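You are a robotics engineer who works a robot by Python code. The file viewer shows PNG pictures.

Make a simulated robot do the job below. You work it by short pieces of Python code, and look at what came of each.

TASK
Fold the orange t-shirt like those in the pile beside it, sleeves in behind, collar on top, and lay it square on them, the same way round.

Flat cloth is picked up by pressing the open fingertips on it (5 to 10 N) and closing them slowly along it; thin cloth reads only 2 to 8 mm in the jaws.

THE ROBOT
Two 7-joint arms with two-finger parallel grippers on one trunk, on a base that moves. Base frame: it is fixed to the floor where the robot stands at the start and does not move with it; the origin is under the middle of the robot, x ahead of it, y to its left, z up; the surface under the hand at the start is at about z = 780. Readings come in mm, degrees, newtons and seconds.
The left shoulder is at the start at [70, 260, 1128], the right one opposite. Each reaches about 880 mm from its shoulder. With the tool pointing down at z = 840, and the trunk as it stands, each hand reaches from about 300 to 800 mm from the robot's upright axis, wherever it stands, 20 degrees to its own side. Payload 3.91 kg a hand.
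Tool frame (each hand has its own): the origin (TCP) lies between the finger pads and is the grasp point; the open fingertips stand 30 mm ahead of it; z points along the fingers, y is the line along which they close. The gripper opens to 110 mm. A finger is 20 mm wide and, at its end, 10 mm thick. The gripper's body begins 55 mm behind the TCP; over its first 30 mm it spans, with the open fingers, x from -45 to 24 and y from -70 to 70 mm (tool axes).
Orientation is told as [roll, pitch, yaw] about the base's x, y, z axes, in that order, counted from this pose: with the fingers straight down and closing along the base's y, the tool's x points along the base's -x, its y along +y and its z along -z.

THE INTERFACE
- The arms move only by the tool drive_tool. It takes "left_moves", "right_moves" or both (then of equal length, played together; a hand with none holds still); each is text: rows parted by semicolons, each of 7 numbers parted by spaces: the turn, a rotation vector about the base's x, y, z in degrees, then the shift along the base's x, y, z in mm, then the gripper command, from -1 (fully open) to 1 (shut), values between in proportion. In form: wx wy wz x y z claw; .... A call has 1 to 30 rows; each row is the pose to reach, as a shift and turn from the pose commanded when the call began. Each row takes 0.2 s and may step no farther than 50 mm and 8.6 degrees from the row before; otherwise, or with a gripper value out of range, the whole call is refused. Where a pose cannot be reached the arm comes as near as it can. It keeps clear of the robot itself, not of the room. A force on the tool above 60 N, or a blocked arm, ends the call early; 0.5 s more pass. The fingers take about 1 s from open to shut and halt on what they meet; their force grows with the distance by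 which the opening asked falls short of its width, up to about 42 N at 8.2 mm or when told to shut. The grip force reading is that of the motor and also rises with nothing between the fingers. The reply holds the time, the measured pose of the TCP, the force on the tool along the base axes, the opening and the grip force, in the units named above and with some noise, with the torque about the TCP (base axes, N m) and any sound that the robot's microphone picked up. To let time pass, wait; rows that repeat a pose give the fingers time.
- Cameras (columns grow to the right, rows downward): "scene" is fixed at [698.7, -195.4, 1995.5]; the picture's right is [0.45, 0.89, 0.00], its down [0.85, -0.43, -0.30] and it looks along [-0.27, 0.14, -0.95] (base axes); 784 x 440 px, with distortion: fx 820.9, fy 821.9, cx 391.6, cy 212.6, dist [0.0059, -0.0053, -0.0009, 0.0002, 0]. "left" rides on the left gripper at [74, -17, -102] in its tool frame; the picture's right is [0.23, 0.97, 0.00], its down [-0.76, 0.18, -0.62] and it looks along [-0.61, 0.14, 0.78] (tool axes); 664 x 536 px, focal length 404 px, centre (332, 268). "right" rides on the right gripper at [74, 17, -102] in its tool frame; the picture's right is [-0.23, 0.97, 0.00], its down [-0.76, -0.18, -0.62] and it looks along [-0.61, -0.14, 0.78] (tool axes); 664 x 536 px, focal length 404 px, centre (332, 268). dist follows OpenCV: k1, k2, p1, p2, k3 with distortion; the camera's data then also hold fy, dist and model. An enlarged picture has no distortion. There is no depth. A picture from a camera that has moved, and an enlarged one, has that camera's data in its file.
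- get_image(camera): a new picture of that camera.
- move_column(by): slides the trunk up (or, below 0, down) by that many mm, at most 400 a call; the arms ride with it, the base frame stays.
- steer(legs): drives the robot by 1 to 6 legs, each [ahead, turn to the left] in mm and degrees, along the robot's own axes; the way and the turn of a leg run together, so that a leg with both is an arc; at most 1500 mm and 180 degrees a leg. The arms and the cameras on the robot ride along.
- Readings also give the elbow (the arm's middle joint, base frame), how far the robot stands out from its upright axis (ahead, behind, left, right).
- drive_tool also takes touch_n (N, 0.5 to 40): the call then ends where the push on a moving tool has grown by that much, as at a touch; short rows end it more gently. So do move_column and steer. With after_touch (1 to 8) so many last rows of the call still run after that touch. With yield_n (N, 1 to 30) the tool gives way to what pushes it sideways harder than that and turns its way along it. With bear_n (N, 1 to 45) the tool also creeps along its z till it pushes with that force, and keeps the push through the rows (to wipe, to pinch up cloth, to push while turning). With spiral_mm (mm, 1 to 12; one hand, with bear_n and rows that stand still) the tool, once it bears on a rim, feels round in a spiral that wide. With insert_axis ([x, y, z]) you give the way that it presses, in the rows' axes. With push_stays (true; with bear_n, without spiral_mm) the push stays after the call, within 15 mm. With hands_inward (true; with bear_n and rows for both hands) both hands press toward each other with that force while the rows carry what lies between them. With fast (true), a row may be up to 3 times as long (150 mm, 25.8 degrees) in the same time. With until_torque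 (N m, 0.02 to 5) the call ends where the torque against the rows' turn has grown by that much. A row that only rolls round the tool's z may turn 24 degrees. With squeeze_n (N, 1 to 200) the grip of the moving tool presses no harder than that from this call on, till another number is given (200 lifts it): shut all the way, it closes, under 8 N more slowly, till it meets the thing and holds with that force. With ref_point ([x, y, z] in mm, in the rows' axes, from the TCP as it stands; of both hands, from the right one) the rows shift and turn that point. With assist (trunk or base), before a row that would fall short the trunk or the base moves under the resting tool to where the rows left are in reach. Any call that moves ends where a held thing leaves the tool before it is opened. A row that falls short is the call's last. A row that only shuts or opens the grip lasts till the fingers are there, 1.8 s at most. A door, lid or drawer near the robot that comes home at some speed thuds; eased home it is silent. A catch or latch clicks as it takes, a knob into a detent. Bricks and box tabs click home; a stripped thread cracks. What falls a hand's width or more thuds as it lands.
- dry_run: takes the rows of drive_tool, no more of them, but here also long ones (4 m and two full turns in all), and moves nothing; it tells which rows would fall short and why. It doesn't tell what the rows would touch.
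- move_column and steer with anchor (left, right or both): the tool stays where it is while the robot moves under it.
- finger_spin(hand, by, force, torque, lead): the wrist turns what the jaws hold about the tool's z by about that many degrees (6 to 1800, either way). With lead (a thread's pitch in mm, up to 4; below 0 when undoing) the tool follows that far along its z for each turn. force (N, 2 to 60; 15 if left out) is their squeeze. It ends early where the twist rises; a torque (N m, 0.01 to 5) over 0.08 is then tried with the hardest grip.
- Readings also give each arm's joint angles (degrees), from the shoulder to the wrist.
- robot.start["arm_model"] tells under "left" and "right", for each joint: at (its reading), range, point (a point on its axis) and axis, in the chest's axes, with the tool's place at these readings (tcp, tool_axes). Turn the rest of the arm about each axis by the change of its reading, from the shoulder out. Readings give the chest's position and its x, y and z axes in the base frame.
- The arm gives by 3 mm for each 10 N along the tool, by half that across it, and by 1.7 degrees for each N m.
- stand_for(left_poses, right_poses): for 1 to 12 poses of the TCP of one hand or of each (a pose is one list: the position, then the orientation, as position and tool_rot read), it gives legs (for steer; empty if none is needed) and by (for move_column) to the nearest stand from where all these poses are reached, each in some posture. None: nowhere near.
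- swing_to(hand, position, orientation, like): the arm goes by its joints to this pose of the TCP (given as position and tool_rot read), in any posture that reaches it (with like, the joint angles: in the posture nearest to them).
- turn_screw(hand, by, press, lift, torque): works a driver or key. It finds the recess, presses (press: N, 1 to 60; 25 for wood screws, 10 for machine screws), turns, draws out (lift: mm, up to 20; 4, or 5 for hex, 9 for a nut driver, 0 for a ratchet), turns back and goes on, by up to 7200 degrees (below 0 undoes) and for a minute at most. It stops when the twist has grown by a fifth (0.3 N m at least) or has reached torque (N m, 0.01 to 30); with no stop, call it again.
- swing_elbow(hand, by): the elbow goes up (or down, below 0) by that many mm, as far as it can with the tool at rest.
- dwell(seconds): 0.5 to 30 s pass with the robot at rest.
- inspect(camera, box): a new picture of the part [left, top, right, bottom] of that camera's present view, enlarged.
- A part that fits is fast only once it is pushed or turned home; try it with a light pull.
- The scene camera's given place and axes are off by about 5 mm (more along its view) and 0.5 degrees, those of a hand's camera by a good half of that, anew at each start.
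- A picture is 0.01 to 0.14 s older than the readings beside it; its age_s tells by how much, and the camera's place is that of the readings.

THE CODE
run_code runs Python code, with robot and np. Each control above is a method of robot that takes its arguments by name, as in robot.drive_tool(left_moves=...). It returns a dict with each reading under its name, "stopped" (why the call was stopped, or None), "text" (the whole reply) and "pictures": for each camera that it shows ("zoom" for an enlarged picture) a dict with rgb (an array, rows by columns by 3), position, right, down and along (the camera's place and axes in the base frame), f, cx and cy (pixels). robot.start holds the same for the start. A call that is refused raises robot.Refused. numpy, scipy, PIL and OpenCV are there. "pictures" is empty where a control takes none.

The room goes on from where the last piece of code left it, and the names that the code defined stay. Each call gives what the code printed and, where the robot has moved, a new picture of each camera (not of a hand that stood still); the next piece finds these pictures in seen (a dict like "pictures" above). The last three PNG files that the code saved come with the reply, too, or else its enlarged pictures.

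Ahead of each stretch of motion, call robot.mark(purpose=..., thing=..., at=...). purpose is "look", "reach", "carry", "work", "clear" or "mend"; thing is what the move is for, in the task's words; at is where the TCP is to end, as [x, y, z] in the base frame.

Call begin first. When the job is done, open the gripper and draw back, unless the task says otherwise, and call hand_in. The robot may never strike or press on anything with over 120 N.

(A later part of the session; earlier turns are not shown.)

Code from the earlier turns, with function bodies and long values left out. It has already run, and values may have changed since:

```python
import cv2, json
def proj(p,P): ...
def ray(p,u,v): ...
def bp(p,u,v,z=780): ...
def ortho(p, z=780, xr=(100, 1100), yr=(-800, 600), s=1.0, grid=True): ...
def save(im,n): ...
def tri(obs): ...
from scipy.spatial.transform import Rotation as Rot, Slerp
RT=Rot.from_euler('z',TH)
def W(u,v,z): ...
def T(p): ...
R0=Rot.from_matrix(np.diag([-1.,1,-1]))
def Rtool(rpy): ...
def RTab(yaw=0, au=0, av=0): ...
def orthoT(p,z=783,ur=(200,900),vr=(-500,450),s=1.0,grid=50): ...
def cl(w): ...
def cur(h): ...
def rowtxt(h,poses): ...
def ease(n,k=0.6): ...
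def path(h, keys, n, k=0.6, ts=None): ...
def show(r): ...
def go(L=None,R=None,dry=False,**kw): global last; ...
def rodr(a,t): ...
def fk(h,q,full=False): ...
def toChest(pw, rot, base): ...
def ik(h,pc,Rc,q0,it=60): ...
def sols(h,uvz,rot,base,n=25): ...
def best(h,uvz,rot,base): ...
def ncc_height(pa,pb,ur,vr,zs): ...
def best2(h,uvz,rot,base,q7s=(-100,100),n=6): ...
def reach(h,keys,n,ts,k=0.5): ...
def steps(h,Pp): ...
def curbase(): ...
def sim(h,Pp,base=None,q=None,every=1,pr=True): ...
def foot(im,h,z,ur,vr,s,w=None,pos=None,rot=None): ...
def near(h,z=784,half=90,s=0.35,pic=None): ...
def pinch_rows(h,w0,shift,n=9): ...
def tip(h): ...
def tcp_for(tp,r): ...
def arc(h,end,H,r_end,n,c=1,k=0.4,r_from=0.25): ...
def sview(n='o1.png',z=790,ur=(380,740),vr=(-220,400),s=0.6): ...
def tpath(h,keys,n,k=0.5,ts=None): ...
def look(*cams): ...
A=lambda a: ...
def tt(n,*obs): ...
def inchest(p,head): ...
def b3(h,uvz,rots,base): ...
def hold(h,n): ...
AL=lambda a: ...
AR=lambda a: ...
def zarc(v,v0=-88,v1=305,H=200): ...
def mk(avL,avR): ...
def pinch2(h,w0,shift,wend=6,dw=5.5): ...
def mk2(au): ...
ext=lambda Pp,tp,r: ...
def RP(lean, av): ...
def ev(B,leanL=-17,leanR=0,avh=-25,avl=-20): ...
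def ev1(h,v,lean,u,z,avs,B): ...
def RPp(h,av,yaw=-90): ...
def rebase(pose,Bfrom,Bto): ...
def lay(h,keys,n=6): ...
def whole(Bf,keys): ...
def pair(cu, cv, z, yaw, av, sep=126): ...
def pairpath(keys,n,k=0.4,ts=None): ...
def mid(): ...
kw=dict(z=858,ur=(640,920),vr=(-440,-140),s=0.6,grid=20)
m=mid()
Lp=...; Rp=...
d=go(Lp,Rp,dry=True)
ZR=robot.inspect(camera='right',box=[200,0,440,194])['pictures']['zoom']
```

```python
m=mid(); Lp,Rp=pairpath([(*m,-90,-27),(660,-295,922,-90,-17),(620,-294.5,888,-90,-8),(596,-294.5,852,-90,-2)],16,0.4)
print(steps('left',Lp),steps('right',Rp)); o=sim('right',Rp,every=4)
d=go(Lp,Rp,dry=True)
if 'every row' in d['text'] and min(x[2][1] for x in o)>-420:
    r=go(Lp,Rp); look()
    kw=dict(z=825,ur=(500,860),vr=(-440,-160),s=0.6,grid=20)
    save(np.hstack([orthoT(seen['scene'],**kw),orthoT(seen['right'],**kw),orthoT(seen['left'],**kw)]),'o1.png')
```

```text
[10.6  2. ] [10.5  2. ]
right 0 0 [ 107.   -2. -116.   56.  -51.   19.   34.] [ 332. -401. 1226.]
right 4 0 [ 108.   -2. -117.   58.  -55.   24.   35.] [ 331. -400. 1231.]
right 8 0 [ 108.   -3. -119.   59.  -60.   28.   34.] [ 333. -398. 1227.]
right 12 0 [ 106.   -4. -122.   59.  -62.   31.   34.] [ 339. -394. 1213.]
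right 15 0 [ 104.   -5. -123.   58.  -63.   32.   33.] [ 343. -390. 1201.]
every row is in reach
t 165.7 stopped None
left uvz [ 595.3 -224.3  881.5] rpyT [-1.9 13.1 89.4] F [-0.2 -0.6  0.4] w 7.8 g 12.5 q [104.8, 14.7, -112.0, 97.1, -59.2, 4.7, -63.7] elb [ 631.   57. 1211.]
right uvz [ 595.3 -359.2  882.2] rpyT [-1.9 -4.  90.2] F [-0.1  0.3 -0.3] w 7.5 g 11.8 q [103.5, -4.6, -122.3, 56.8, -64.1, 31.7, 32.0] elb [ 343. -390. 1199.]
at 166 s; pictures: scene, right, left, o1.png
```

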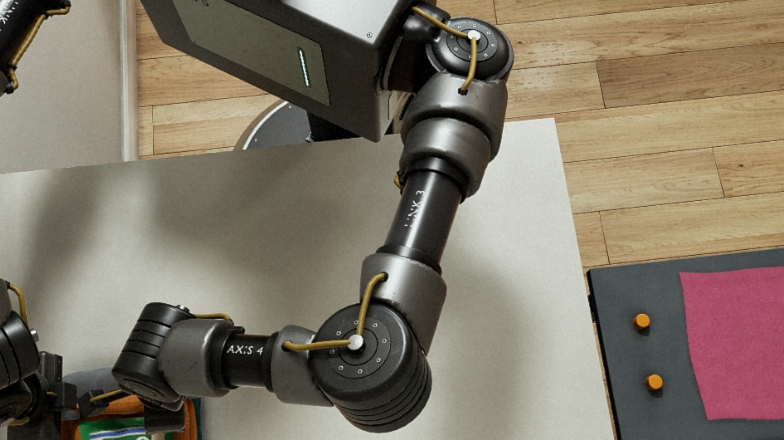

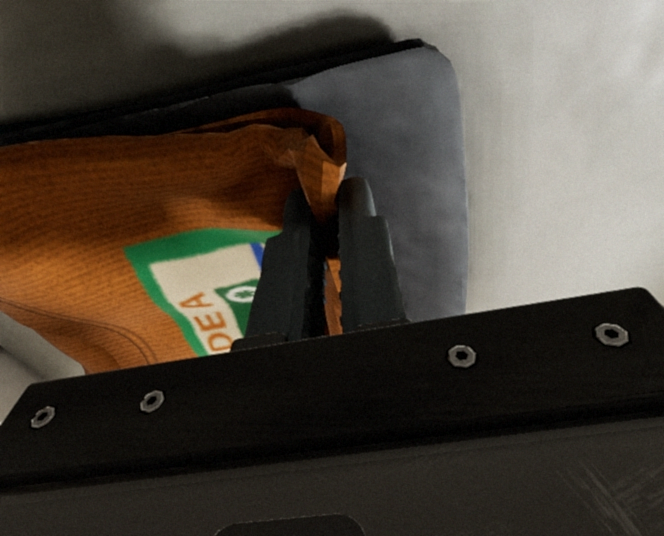

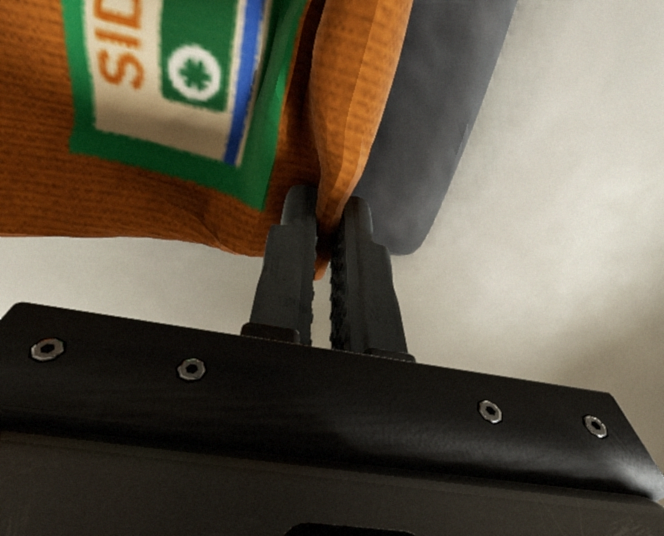

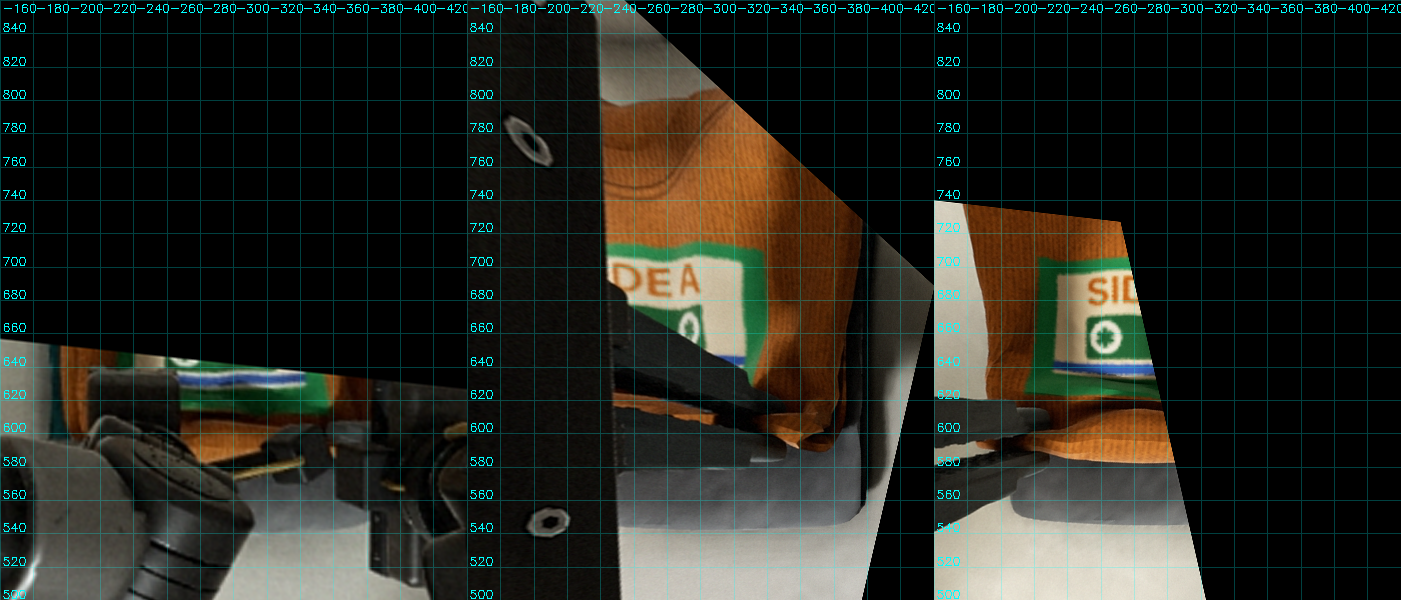

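```python
ZS=robot.inspect(camera='scene',box=[30,350,220,440])['pictures']['zoom']; save(np.uint8(255*(ZS['rgb']/255.)**0.7),'z1.png')
for z in (828,836,844):
    print(z,'R green far-right',np.round(T(bp(seen['right'],124,248,z))[:2]),'R clover',np.round(T(bp(seen['right'],241,295,z))[:2]),'| L green far-left',np.round(T(bp(seen['left'],69,152,z))[:2]),'L clover',np.round(T(bp(seen['left'],194,72,z))[:2]),'L edge',np.round(T(bp(seen['left'],5,238,z))[:2]),np.round(T(bp(seen['left'],240,255,z))[:2]),'R edge',np.round(T(bp(seen['right'],5,146,z))[:2]),np.round(T(bp(seen['right'],290,108,z))[:2]))
print(ncc_height(seen['left'],seen['right'],(675,700),(-285,-262),range(822,856,3)))
```

```text
828 R green far-right [ 706. -339.] R clover [ 663. -295.] | L green far-left [ 704. -223.] L clover [ 657. -263.] L edge [ 734. -178.] [ 631. -192.] R edge [ 723. -398.] [ 606. -387.]
836 R green far-right [ 699. -344.] R clover [ 658. -303.] | L green far-left [ 700. -225.] L clover [ 655. -264.] L edge [ 728. -183.] [ 630. -196.] R edge [ 715. -400.] [ 605. -389.]
844 R green far-right [ 692. -350.] R clover [ 653. -311.] | L green far-left [ 695. -227.] L clover [ 653. -264.] L edge [ 722. -187.] [ 629. -199.] R edge [ 707. -402.] [ 603. -392.]
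[(822, -0.108), (825, -0.17), (828, -0.212), (831, 0.026), (834, 0.121), (837, 0.218), (840, 0.25), (843, 0.191), (846, 0.297), (849, 0.125), (852, 0.079), (855, 0.064)]
at 168 s; pictures: z1.png
```

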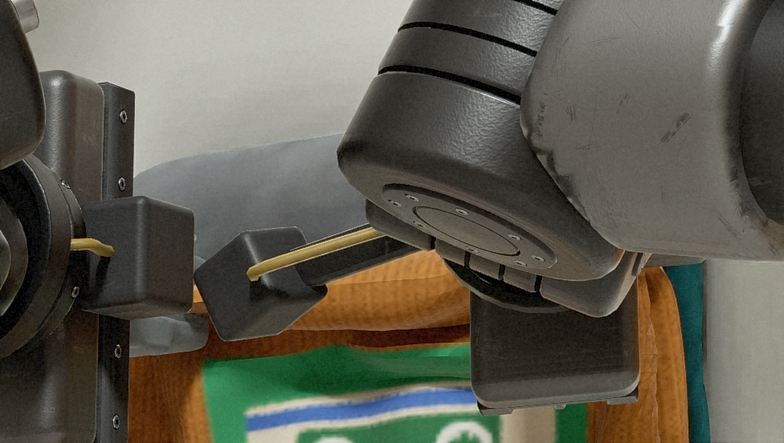

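```python
m=mid(); Lp,Rp=pairpath([(*m,-90,-2),(582,-294.5,842,-90,1),(575,-294.5,828,-90,2)],8,0.5)
def addopen(Pp,w0,w1,n,du):
    p,r,c=Pp[-1]; return Pp+[(p+RT.apply([du*(i+1)/n,0,0]),r,cl(w0+(w1-w0)*(i+1)/n)) for i in range(n)]
Lp=addopen(Lp,8,52,4,-20); Rp=addopen(Rp,8,52,4,-20)
o=sim('right',Rp,every=4)
d=go(Lp,Rp,dry=True)
if 'every row' in d['text'] and min(x[2][1] for x in o)>-420:
    r=go(Lp,Rp); look()
```

```text
right 0 0 [ 104.   -5. -123.   57.  -64.   32.   32.] [ 344. -390. 1199.]
right 4 0 [ 103.   -5. -123.   57.  -66.   33.   32.] [ 345. -389. 1193.]
right 8 0 [ 102.   -4. -123.   60.  -65.   31.   33.] [ 342. -398. 1188.]
right 11 0 [ 102.   -1. -121.   66.  -66.   28.   35.] [ 333. -415. 1193.]
every row is in reach
t 170.6 stopped None
left uvz [ 557.6 -224.   860.4] rpyT [ 1.5 13.9 90.4] F [ 2.7 -0.6  6.7] w 51.9 g 1.1 q [101.6, 14.3, -110.5, 101.0, -57.9, 2.0, -59.5] elb [ 634.   52. 1192.]
right uvz [ 557.  -359.4  860.6] rpyT [ 1.5 -3.5 89.8] F [2.  0.7 3.9] w 51.6 g 0.9 q [103.1, -0.5, -121.8, 66.9, -64.1, 27.9, 36.5] elb [ 332. -414. 1197.]
at 171 s; pictures: scene, right, left
```

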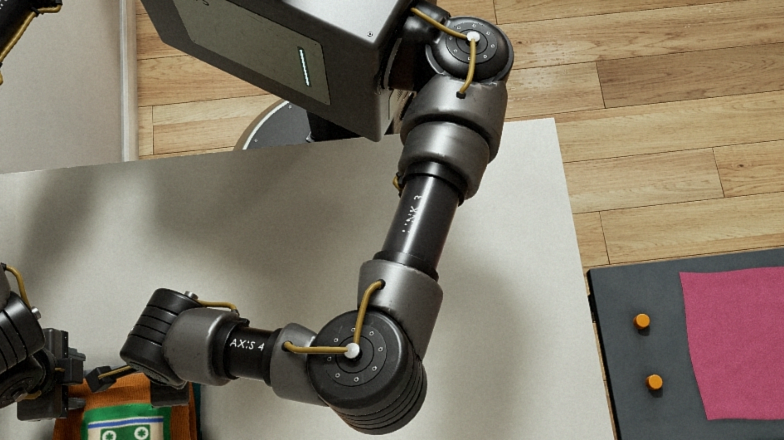

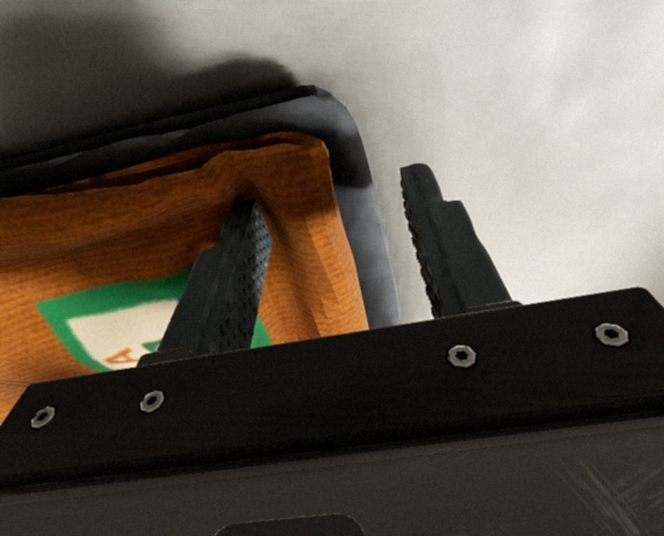

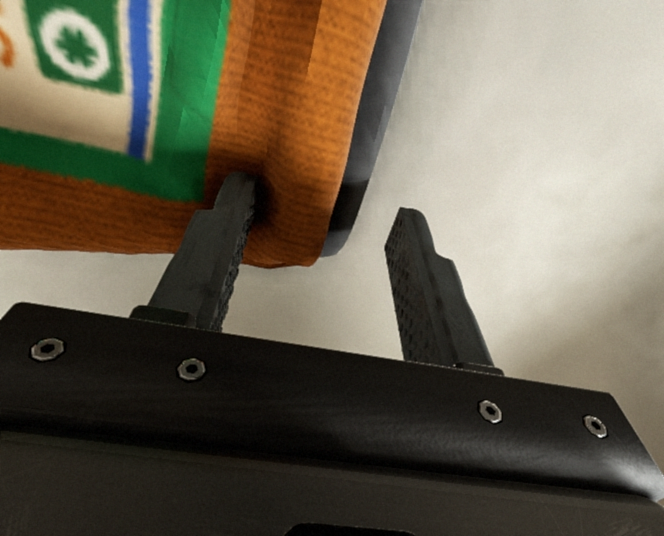

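```python
pL,rL=cur('left'); pR,rR=cur('right'); tL=T(pL); tR=T(pR)
Lp=path('left',[(W(tL[0],tL[1]+2,900),rL,cl(56)),(W(570,-120,1040),RTab(90,0,0),cl(90))],16,0.5,[0,0.3,1])
Rp=path('right',[(W(tR[0]+2,tR[1],900),rR,cl(56)),(W(640,-310,1040),RTab(90,0,0),cl(100))],16,0.5,[0,0.3,1])
o=sim('right',Rp,every=4)
d=go(Lp,Rp,dry=True)
if 'every row' in d['text'] and min(x[2][1] for x in o)>-422:
    robot.mark(purpose='clear',thing='folded orange t-shirt on the pile',at=[float(x) for x in Rp[-1][0]])
    r=go(Lp,Rp); look()
    kw=dict(z=832,ur=(500,840),vr=(-440,-150),s=0.5,grid=20)
    save(np.hstack([orthoT(seen['scene'],**kw),orthoT(seen['right'],**kw)]),'o1.png')
```

```text
right 0 0 [ 104.   -1. -122.   67.  -64.   28.   36.] [ 331. -414. 1200.]
right 4 0 [ 107.   -1. -121.   67.  -66.   31.   36.] [ 328. -410. 1220.]
right 8 0 [ 112.   -5. -122.   62.  -69.   37.   34.] [ 333. -380. 1250.]
right 12 0 [ 115.  -19. -136.   41.  -71.   57.   26.] [ 356. -295. 1258.]
right 15 9 [ 121.  -21. -145.   44.  -52.   65.   42.] [ 347. -278. 1284.]
right hand would fall short: row 15, 16 (row 15: the arm would meet the robot's body; short by 13.0 mm and 0.0 degrees; another posture of the arm reaches the last pose; with assist the robot looks for a place from which the rows are in reach)
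at 174 s; pictures: scene
```

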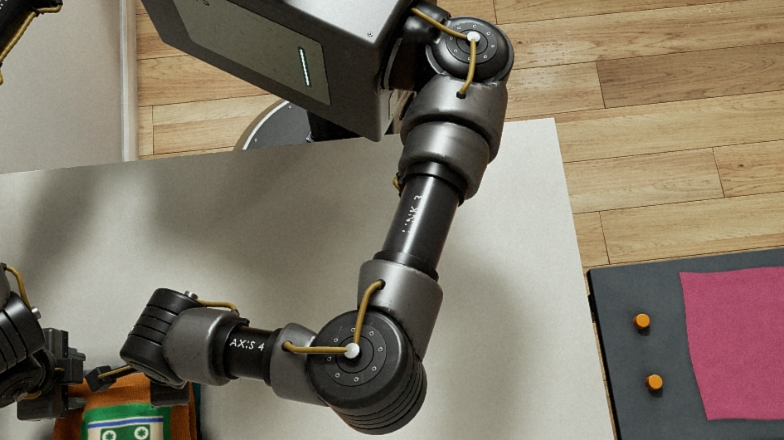

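```python
Rp=path('right',[(W(tR[0]+2,tR[1],900),rR,cl(56)),(W(630,-338,1060),RTab(90,0,-8),cl(100))],16,0.5,[0,0.3,1])
o=sim('right',Rp,every=4)
d=go(Lp,Rp,dry=True)
if 'every row' in d['text'] and min(x[2][1] for x in o)>-422:
    robot.mark(purpose='clear',thing='folded orange t-shirt on the pile',at=[float(x) for x in Rp[-1][0]])
    r=go(Lp,Rp); look()
    kw=dict(z=832,ur=(500,840),vr=(-440,-150),s=0.5,grid=20)
    save(np.hstack([orthoT(seen['scene'],**kw),orthoT(seen['right'],**kw)]),'o1.png')
```

```text
right 0 0 [ 103.   -1. -122.   67.  -64.   28.   36.] [ 331. -414. 1200.]
right 4 0 [ 107.   -1. -121.   67.  -66.   31.   36.] [ 328. -410. 1220.]
right 8 0 [ 112.   -1. -119.   67.  -68.   32.   36.] [ 321. -401. 1255.]
right 12 0 [ 118.   -8. -122.   55.  -69.   40.   32.] [ 328. -356. 1285.]
right 15 0 [ 120.  -14. -129.   44.  -69.   49.   28.] [ 337. -315. 1291.]
every row is in reach
t 179.1 stopped None
left uvz [ 568.6 -120.  1037.2] rpyT [ 0.6 -0.3 90.3] F [0.1 0.3 0.1] w 90.8 g 0.0 q [128.3, 19.5, -112.5, 108.9, -70.0, 31.8, -58.7] elb [ 591.  121. 1345.]
right uvz [ 629.  -338.  1057.5] rpyT [-7.6 -0.4 90.1] F [-0.2  0.2 -0.3] w 100.6 g 0.0 q [119.4, -14.2, -127.8, 43.3, -70.8, 49.2, 26.5] elb [ 339. -316. 1289.]
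at 179 s; pictures: scene, right, left, o1.png
```

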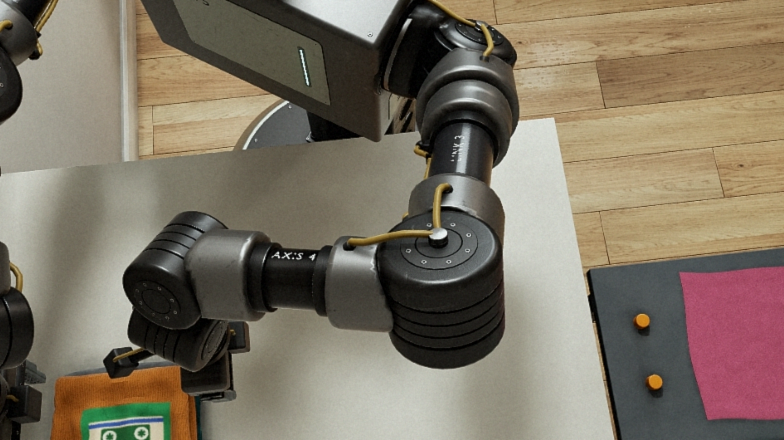

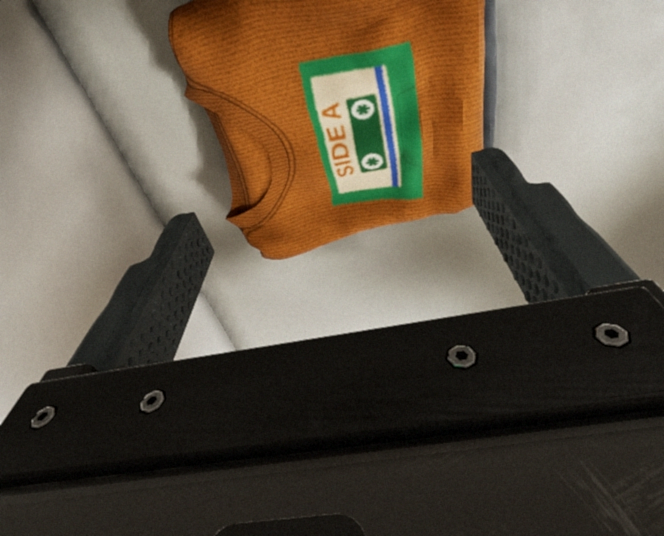

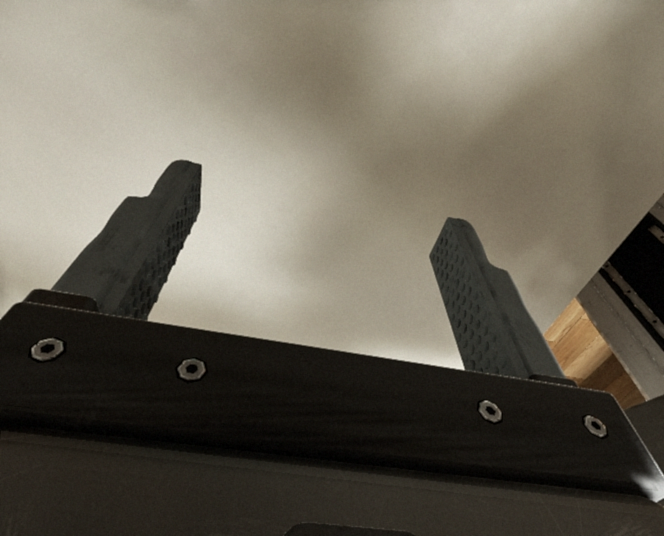

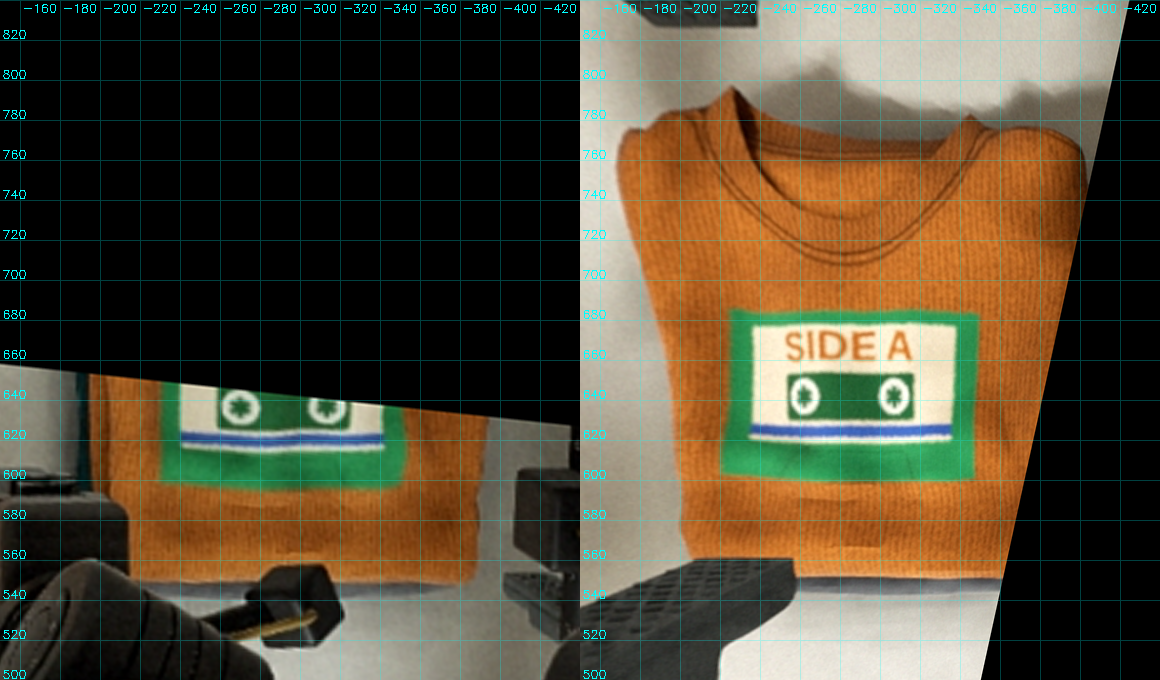

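```python
PF=dict(seen)
ZR1=robot.inspect(camera='right',box=[150,0,510,290])['pictures']['zoom']; save(np.uint8(255*(ZR1['rgb']/255.)**0.7),'z1.png')
ZR2=robot.inspect(camera='right',box=[195,150,345,271])['pictures']['zoom']; save(np.uint8(255*(ZR2['rgb']/255.)**0.7),'z2.png')
ZS=robot.inspect(camera='scene',box=[40,350,220,440])['pictures']['zoom']; save(np.uint8(255*(ZS['rgb']/255.)**0.7),'z3.png')
print(T(seen['right']['position']))
print(ncc_height(seen['scene'],seen['right'],(590,635),(-345,-225),range(822,856,3)))
```

```text
[ 599.16146208 -412.24026048 1156.3       ]
[(822, 0.274), (825, 0.295), (828, 0.327), (831, 0.363), (834, 0.404), (837, 0.446), (840, 0.479), (843, 0.527), (846, 0.582), (849, 0.612), (852, 0.618), (855, 0.612)]
at 179 s; pictures: z1.png, z2.png, z3.png
```

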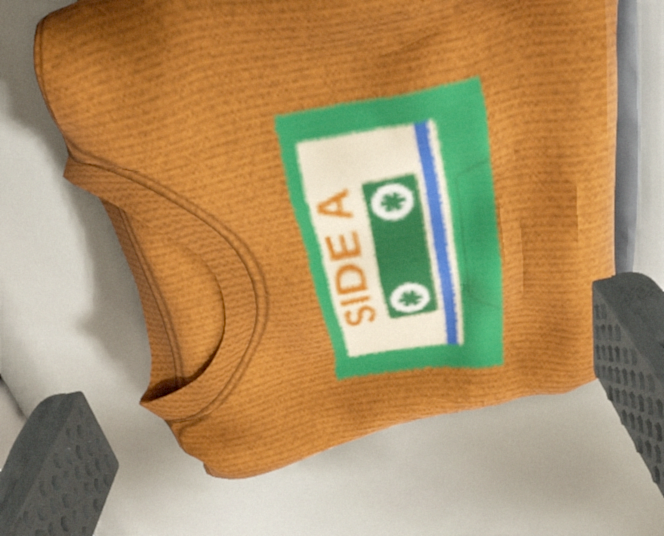

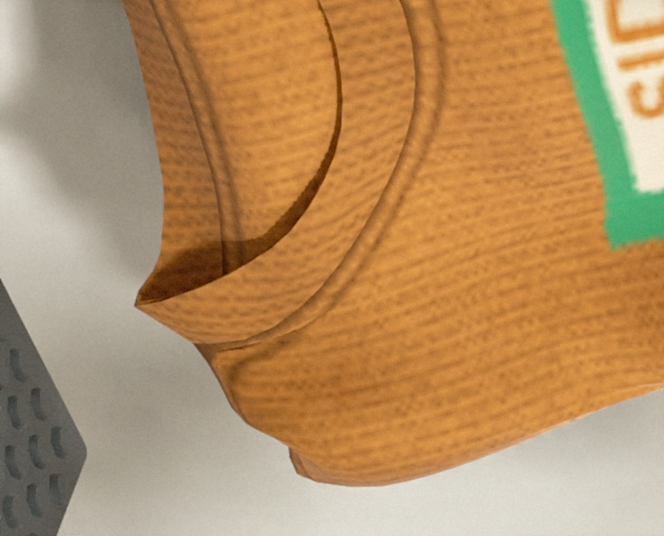

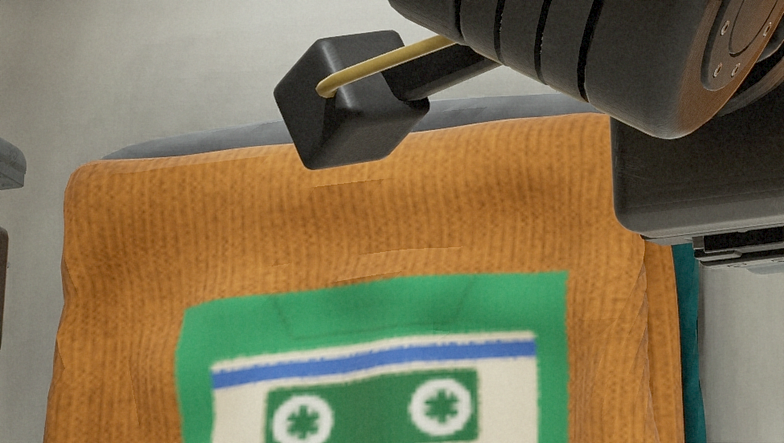

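```python
Lp=path('left',[(W(660,-125,1015),RTab(160),cl(70)),(W(740,-160,950),RTab(232),cl(60))],21,0.25,[0,0.5,1])
print(steps('left',Lp)); o=sim('left',Lp,every=5)
d=go(Lp,None,dry=True)
if 'every row' in d['text']:
    robot.mark(purpose='reach',thing='left shoulder of the folded orange t-shirt',at=[float(x) for x in W(745,-165,860)])
    r=go(Lp,None); look()
    ZL1=robot.inspect(camera='left',box=[130,0,530,323])['pictures']['zoom']; save(np.uint8(255*(ZL1['rgb']/255.)**0.7),'z1.png')
```

```text
[11.1  7.8]
left 0 0 [ 128.   20. -113.  108.  -71.   32.  -55.] [ 593.  123. 1343.]
left 5 0 [ 125.   21. -114.  100.  -74.   31.  -33.] [ 604.  124. 1327.]
left 10 0 [ 121.   20. -115.   90.  -77.   29.   -6.] [ 615.  112. 1302.]
left 15 0 [ 114.   18. -115.   76.  -79.   26.   21.] [ 623.   86. 1268.]
left 20 0 [ 108.   13. -115.   61.  -81.   25.   42.] [ 623.   52. 1232.]
every row is in reach
t 183.8 stopped None
left uvz [ 740.  -160.8  948.9] rpyT [  -0.2   -0.2 -128. ] F [0.  0.4 0.3] w 60.9 g 0.1 q [111.8, 11.9, -124.6, 64.8, -71.9, 32.0, 46.6] elb [ 616.   49. 1250.]
right uvz [ 628.6 -338.4 1057. ] rpyT [-7.6 -0.4 90.1] F [-0.3 -0.  -0.1] w 100.6 g 0.0 q [119.4, -14.0, -127.6, 43.6, -70.9, 48.9, 26.5] elb [ 338. -317. 1289.]
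at 184 s; pictures: scene, left, z1.png
```

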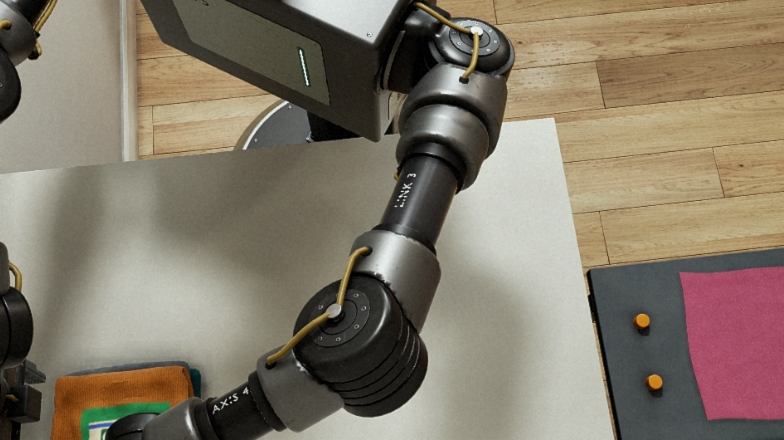

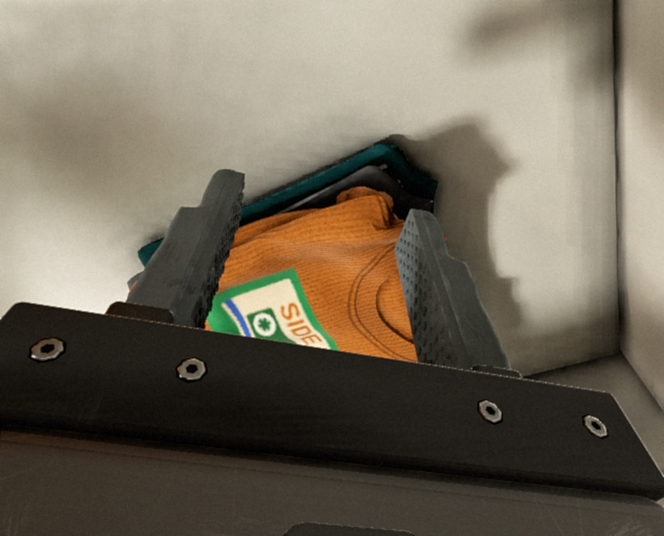

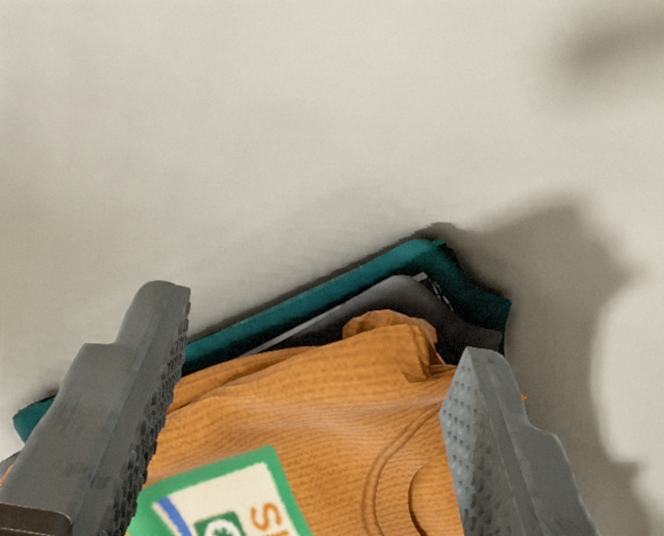

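```python
ZL2=robot.inspect(camera='left',box=[300,130,460,259])['pictures']['zoom']; save(np.uint8(255*(ZL2['rgb']/255.)**0.7),'z1.png')
print(T(seen['left']['position']))
tt('clover',(seen['left'],264,323),(PF['right'],372,161))
tt('green corner',(ZL1,272,446),(ZR2,612,247))
tt('collar tip',(ZL1,527,397),(ZR2,135,305))
for z in (835,845,855,865): print(z,'corner R',np.round(T(bp(ZR2,300,476,z))[:2]),'edge R',np.round(T(bp(ZR2,370,487,z))[:2]),'corner L',np.round(T(bp(ZL1,428,328,z))[:2]),'edge L',np.round(T(bp(ZL1,345,340,z))[:2]))
```

```text
[ 772.96549813  -92.00928594 1051.7       ]
clover [ 637.9 -267.5  846.4] [array([ 3.4, -0.1]), array([2.7, 1.2])]
green corner [ 680.5 -231.5  846.1] [array([2.7, 0. ]), array([4.8, 1.8])]
collar tip [ 778.1 -241.   859.6] [array([5.7, 0.9]), array([9.6, 0.3])]
835 corner R [ 774. -175.] edge R [ 758. -169.] corner L [ 752. -214.] edge L [ 723. -206.]
845 corner R [ 768. -182.] edge R [ 753. -177.] corner L [ 753. -208.] edge L [ 725. -200.]
855 corner R [ 763. -190.] edge R [ 748. -184.] corner L [ 754. -203.] edge L [ 727. -195.]
865 corner R [ 757. -197.] edge R [ 743. -192.] corner L [ 755. -197.] edge L [ 730. -190.]
at 184 s; pictures: z1.png
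```

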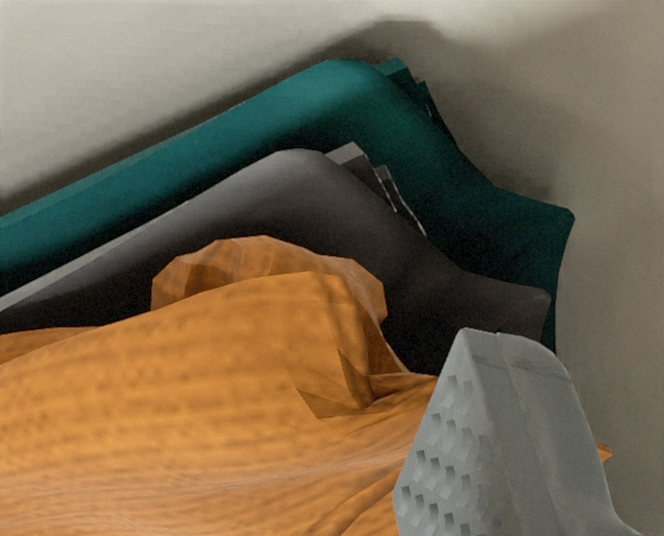

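```python
Lp=path('left',[(W(735,-125,900),RTab(248,-20,0),cl(90)),(W(725,-112,858),RT*Rot.from_euler('z',-12,degrees=True)*RT.inv()*RTab(270,-42,0),-1)],12,0.4,[0,0.5,1])
print(steps('left',Lp)); o=sim('left',Lp,every=5)
d=go(Lp,None,dry=True)
if 'every row' in d['text']:
    robot.mark(purpose='look',thing='left shoulder of the folded orange t-shirt',at=[float(x) for x in Lp[-1][0]])
    r=go(Lp,None); look('left')
    ZL3=robot.inspect(camera='left',box=[150,90,490,364])['pictures']['zoom']; save(np.uint8(255*(ZL3['rgb']/255.)**0.7),'z1.png')
```

```text
[11.2  5.2]
left 0 0 [ 111.   15. -122.   68.  -70.   29.   50.] [ 625.   68. 1246.]
left 5 0 [ 104.   35. -111.   89.  -57.   12.   68.] [ 663.  189. 1194.]
left 10 0 [  91.   48. -105.   93.  -39.   15.   70.] [ 664.  266. 1126.]
left 11 0 [  89.   49. -104.   93.  -37.   16.   70.] [ 662.  273. 1117.]
every row is in reach
t 186.6 stopped None
left uvz [ 725.  -111.3  858.6] rpyT [ 1.00e-01 -4.17e+01 -1.02e+02] F [-1.7 -1.6  0.5] w 107.9 g 0.1 q [89.8, 48.8, -104.6, 92.9, -36.5, 15.4, 70.4] elb [ 662.  273. 1120.]
right uvz [ 628.6 -338.1 1057.1] rpyT [-7.6 -0.4 90.1] F [-0.1  0.2 -0.5] w 100.6 g 0.0 q [119.3, -13.9, -127.4, 43.8, -70.9, 48.6, 26.6] elb [ 338. -317. 1289.]
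at 187 s; pictures: scene, left, z1.png
```

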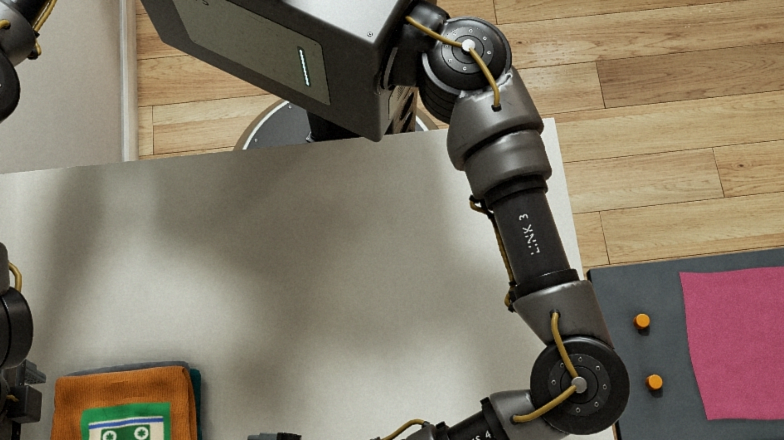

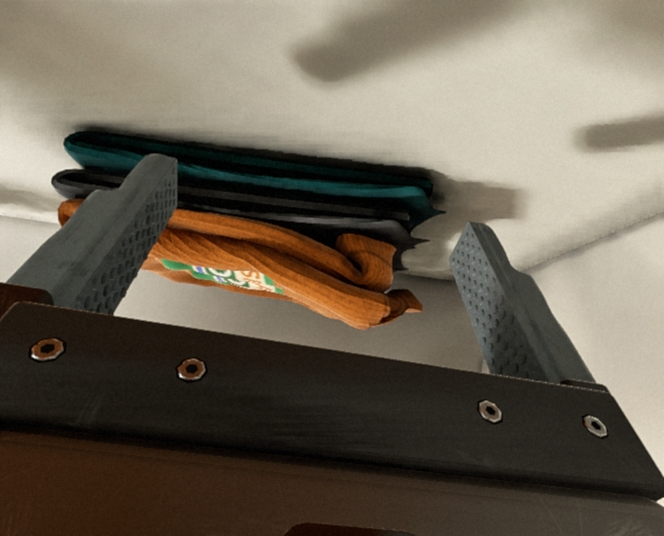

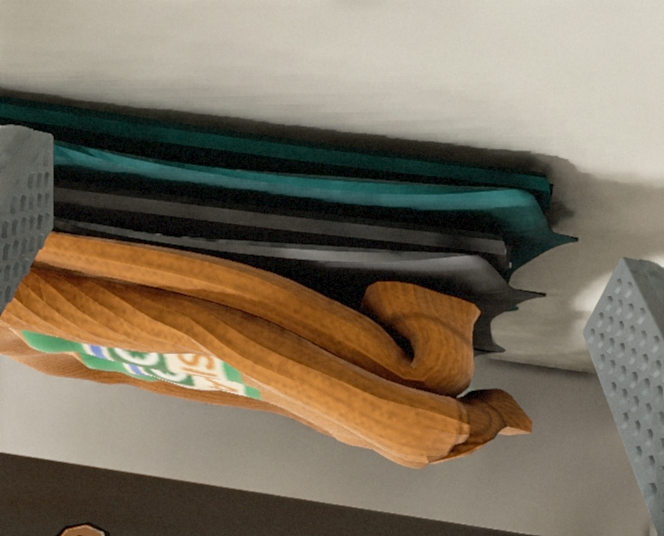

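```python
PS=dict(seen)
ZL4=robot.inspect(camera='left',box=[305,215,440,324])['pictures']['zoom']; save(np.uint8(255*(ZL4['rgb']/255.)**0.6),'z1.png')
def sideview(p,v0,ur=(520,820),zr=(775,900),s=0.3,g=20):
    us=np.arange(ur[1],ur[0],-s); zs=np.arange(zr[1],zr[0],-s); U,Zz=np.meshgrid(us,zs)
    Pw=RT.apply(np.stack([U,np.full(U.shape,float(v0)),Zz],-1).reshape(-1,3)).reshape(U.shape+(3,))
    uv=np.nan_to_num(proj(p,Pw),nan=-10).astype(np.float32); im=cv2.remap(np.ascontiguousarray(p['rgb']),uv[...,0],uv[...,1],cv2.INTER_CUBIC)
    im=np.uint8(255*(im/255.)**0.65); gi=im.copy()
    for x in range(int(np.ceil(ur[0]/g))*g,ur[1]+1,g):
        c=int((ur[1]-x)/s); cv2.line(gi,(c,0),(c,im.shape[0]),(0,255,255),1); [cv2.putText(q,str(x),(c+2,12),0,0.4,(0,0,255),1) for q in (im,gi)]
    for z in range(int(np.ceil(zr[0]/g))*g,zr[1]+1,g):
        r_=int((zr[1]-z)/s); cv2.line(gi,(0,r_),(im.shape[1],r_),(0,255,255),1); [cv2.putText(q,str(z),(2,r_-2),0,0.4,(0,0,255),1) for q in (im,gi)]
    return cv2.addWeighted(im,0.75,gi,0.25,0)
save(sideview(seen['left'],-205),'o1.png'); print(T(seen['left']['position']))
tt('tuck tip',(ZL2,152,285),(ZL3,364,300)); tt('tuck tip b',(ZL2,175,258),(ZL3,378,283)); tt('loop foot',(ZL2,383,285),(ZL3,478,308)); tt('grey corner',(ZL2,355,142),(ZL3,504,240)); tt('grey tip',(ZL2,551,292),(ZL3,545,294)); tt('collar tip',(ZL2,611,455),(ZL3,531,432))
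```

```text
[734.25917587  12.99009795 886.5       ]
tuck tip [ 721.9 -202.6  832.9] [array([-9.2,  4.7]), array([ 5.4, -0.4])]
tuck tip b [ 725.3 -202.8  827.4] [array([-10.7,   5.6]), array([ 6.4, -0.5])]
loop foot [ 753.7 -220.4  826.5] [array([ 0.3, -0.3]), array([-0.1, -0. ])]
grey corner [ 757.  -204.8  809.6] [array([ 1.9, -1.4]), array([-1.2,  0. ])]
grey tip [ 776.5 -240.2  813.6] [array([-0., -0.]), array([ 0.1, -0. ])]
collar tip [ 776.5 -240.1  859.3] [array([ 2.3, -1.4]), array([-1.1, -0.1])]
at 187 s; pictures: z1.png, o1.png
```

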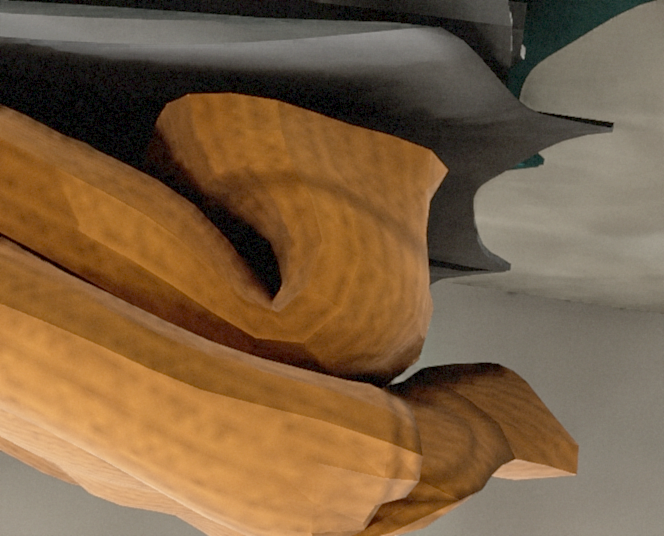

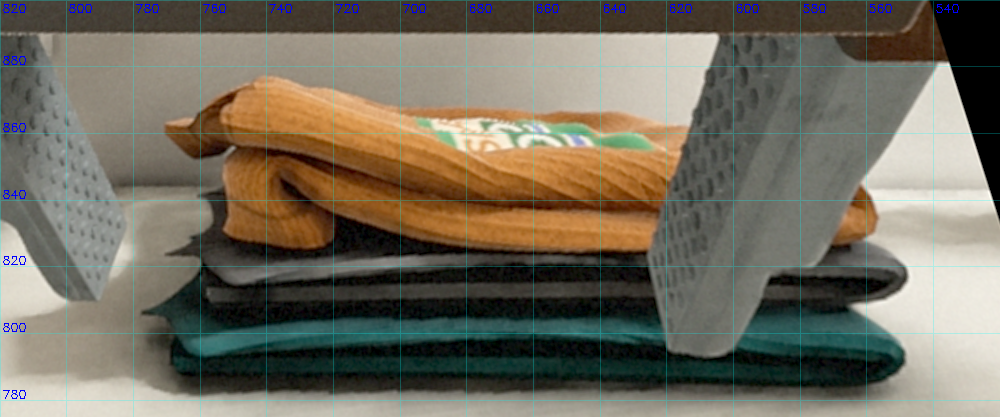

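```python
RS=RT*Rot.from_euler('z',10,degrees=True)*RT.inv()*RTab(270,-60,0); c50=cl(50)
ax=T((RS*R0).apply([0,1,0])); ax=ax*np.sign(ax[0]); print('closing axis',ax,'dir',T(RS.apply([0,0,-1])))
def probe(u,v,z): return (tuple(np.array([u,v,z])+30*ax),RS,c50)
Lp=tpath('left',[probe(703,-165,838),probe(707,-186,834)],10,0.5)
full=Lp+[(tcp_for(k[0],k[1]),k[1],k[2]) for k in (probe(711,-207,833),probe(760,-220,835),probe(792,-220,838))]
print(steps('left',Lp)); d=go(full,None,dry=True)
if 'every row' in d['text']:
    robot.mark(purpose='mend',thing='curled hem corner of the orange t-shirt',at=[float(x) for x in full[-1][0]])
    r=go(Lp,None,touch_n=5); look('left')
    save(sideview(seen['left'],-205,ur=(640,820),s=0.2),'o1.png')
```

```text
closing axis [9.84807753e-01 1.73648178e-01 1.66533454e-16] dir [ 0.15038373 -0.85286853 -0.5       ]
[5.8 7. ]
every row is in reach
t 189.1 stopped None
left uvz [ 731.9 -155.2  848.8] rpyT [  0.2 -60.3 -80.1] F [-1.9 -1.5  0.9] w 49.6 g 0.0 q [73.8, 51.1, -96.2, 100.0, -11.9, -7.3, 78.9] elb [ 649.  292. 1053.]
right uvz [ 628.6 -338.3 1057.1] rpyT [-7.6 -0.4 90.1] F [ 0.   0.2 -0.4] w 100.6 g 0.2 q [119.3, -13.9, -127.4, 43.8, -70.9, 48.6, 26.6] elb [ 338. -317. 1289.]
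at 189 s; pictures: scene, left, o1.png
```

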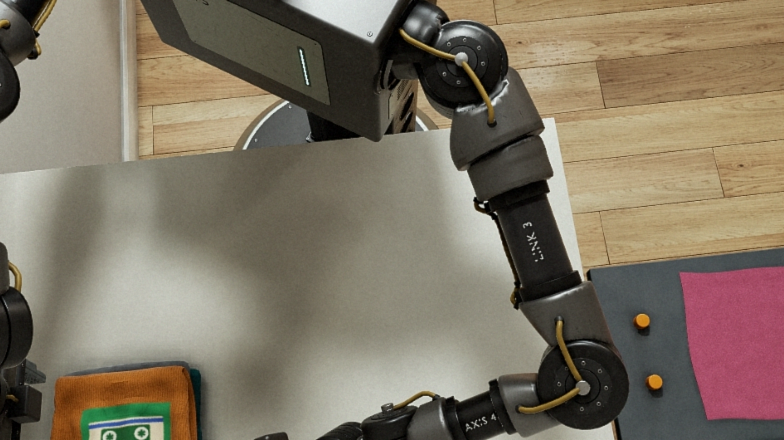

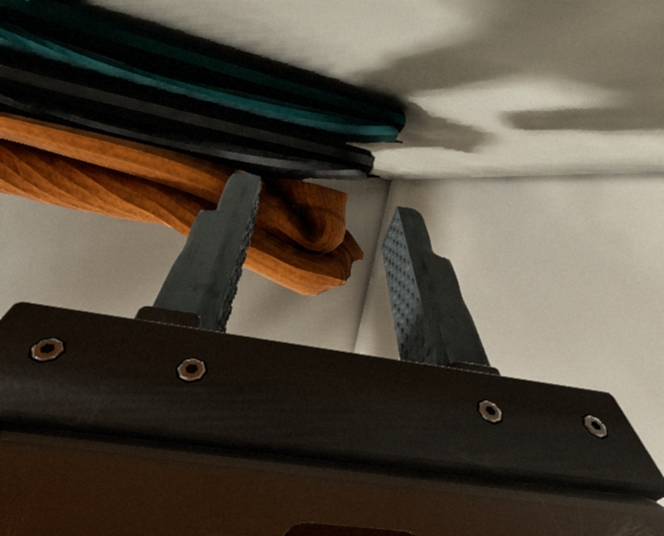

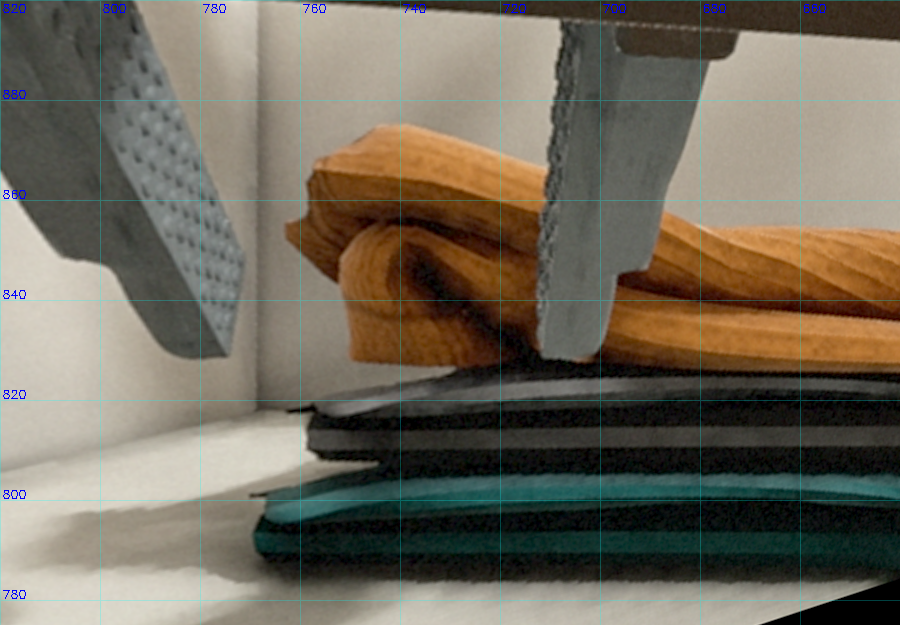

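```python
Lp=tpath('left',[probe(711,-205,832.5),probe(722,-213,832.5),probe(748,-220,833)],14,0.3)
r=go(Lp,None,touch_n=4); look('left','right')
save(sideview(seen['left'],-210,ur=(660,840),s=0.2),'o1.png')
```

```text
t 192.3 stopped None
left uvz [ 772.4 -189.9  847.8] rpyT [ -0.6 -59.7 -79.4] F [-2.3 -1.5  1.1] w 49.9 g 0.4 q [76.1, 44.5, -96.5, 87.6, -13.8, -0.8, 80.2] elb [ 659.  248. 1054.]
right uvz [ 628.6 -338.3 1057.1] rpyT [-7.6 -0.4 90.1] F [ 0.1  0.1 -0.3] w 100.6 g 0.0 q [119.5, -14.0, -127.6, 43.5, -70.9, 49.0, 26.5] elb [ 338. -317. 1288.]
at 192 s; pictures: scene, left, o1.png
```

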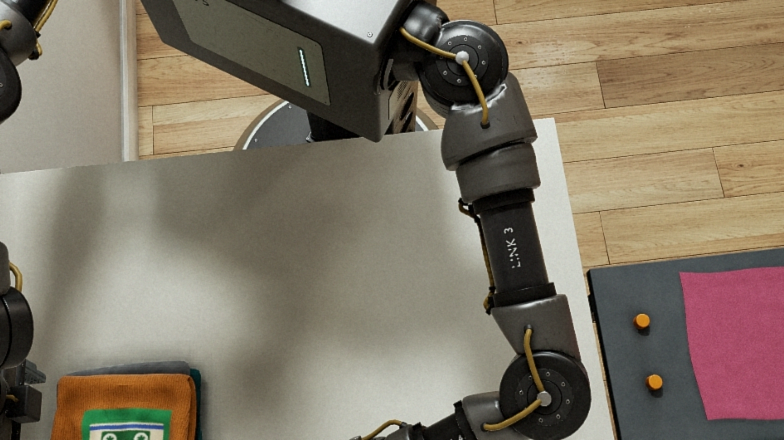

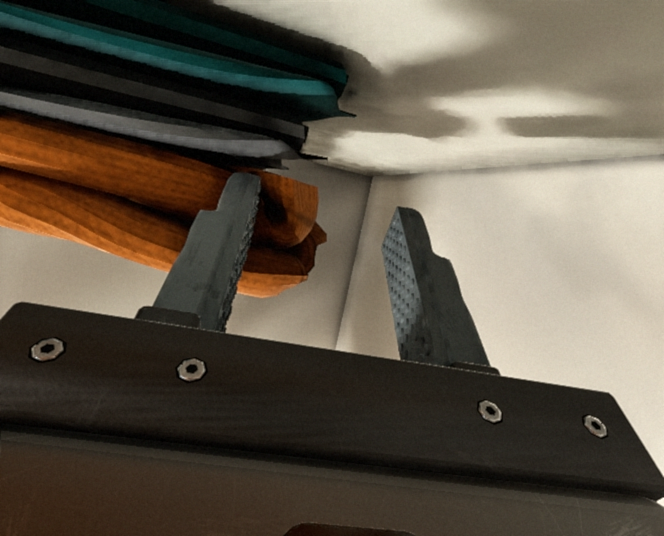

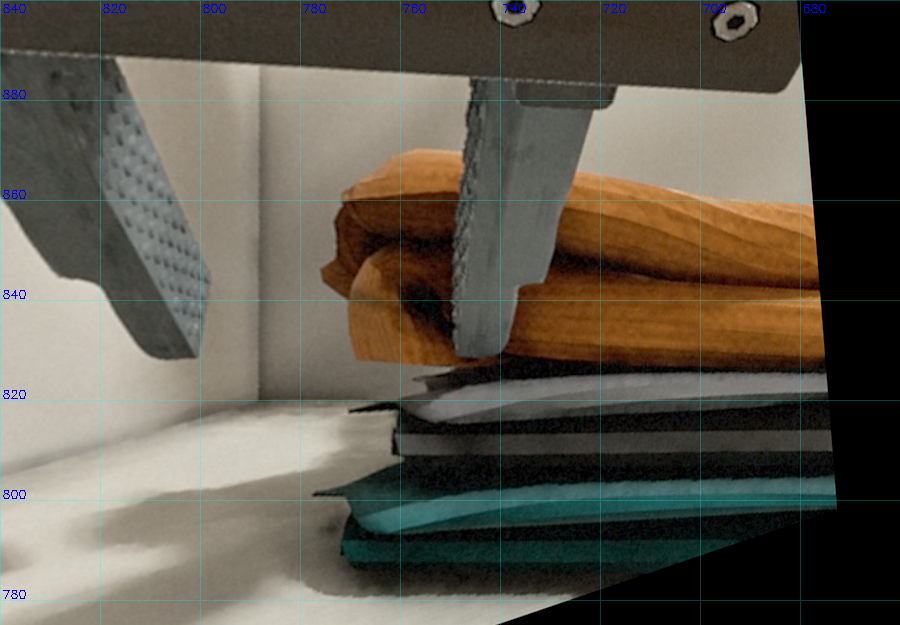

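```python
kw=dict(z=846,ur=(500,840),vr=(-440,-150),s=0.5,grid=20)
save(np.hstack([orthoT(PF['right'],**kw),orthoT(seen['right'],**kw)]),'o1.png')
ZL5=robot.inspect(camera='left',box=[190,140,390,302])['pictures']['zoom']; save(np.uint8(255*(ZL5['rgb']/255.)**0.55),'z1.png')
ZR5=robot.inspect(camera='right',box=[150,120,370,298])['pictures']['zoom']; save(np.uint8(255*(ZR5['rgb']/255.)**0.7),'z2.png')
```

```text
at 193 s; pictures: o1.png, z1.png, z2.png
```

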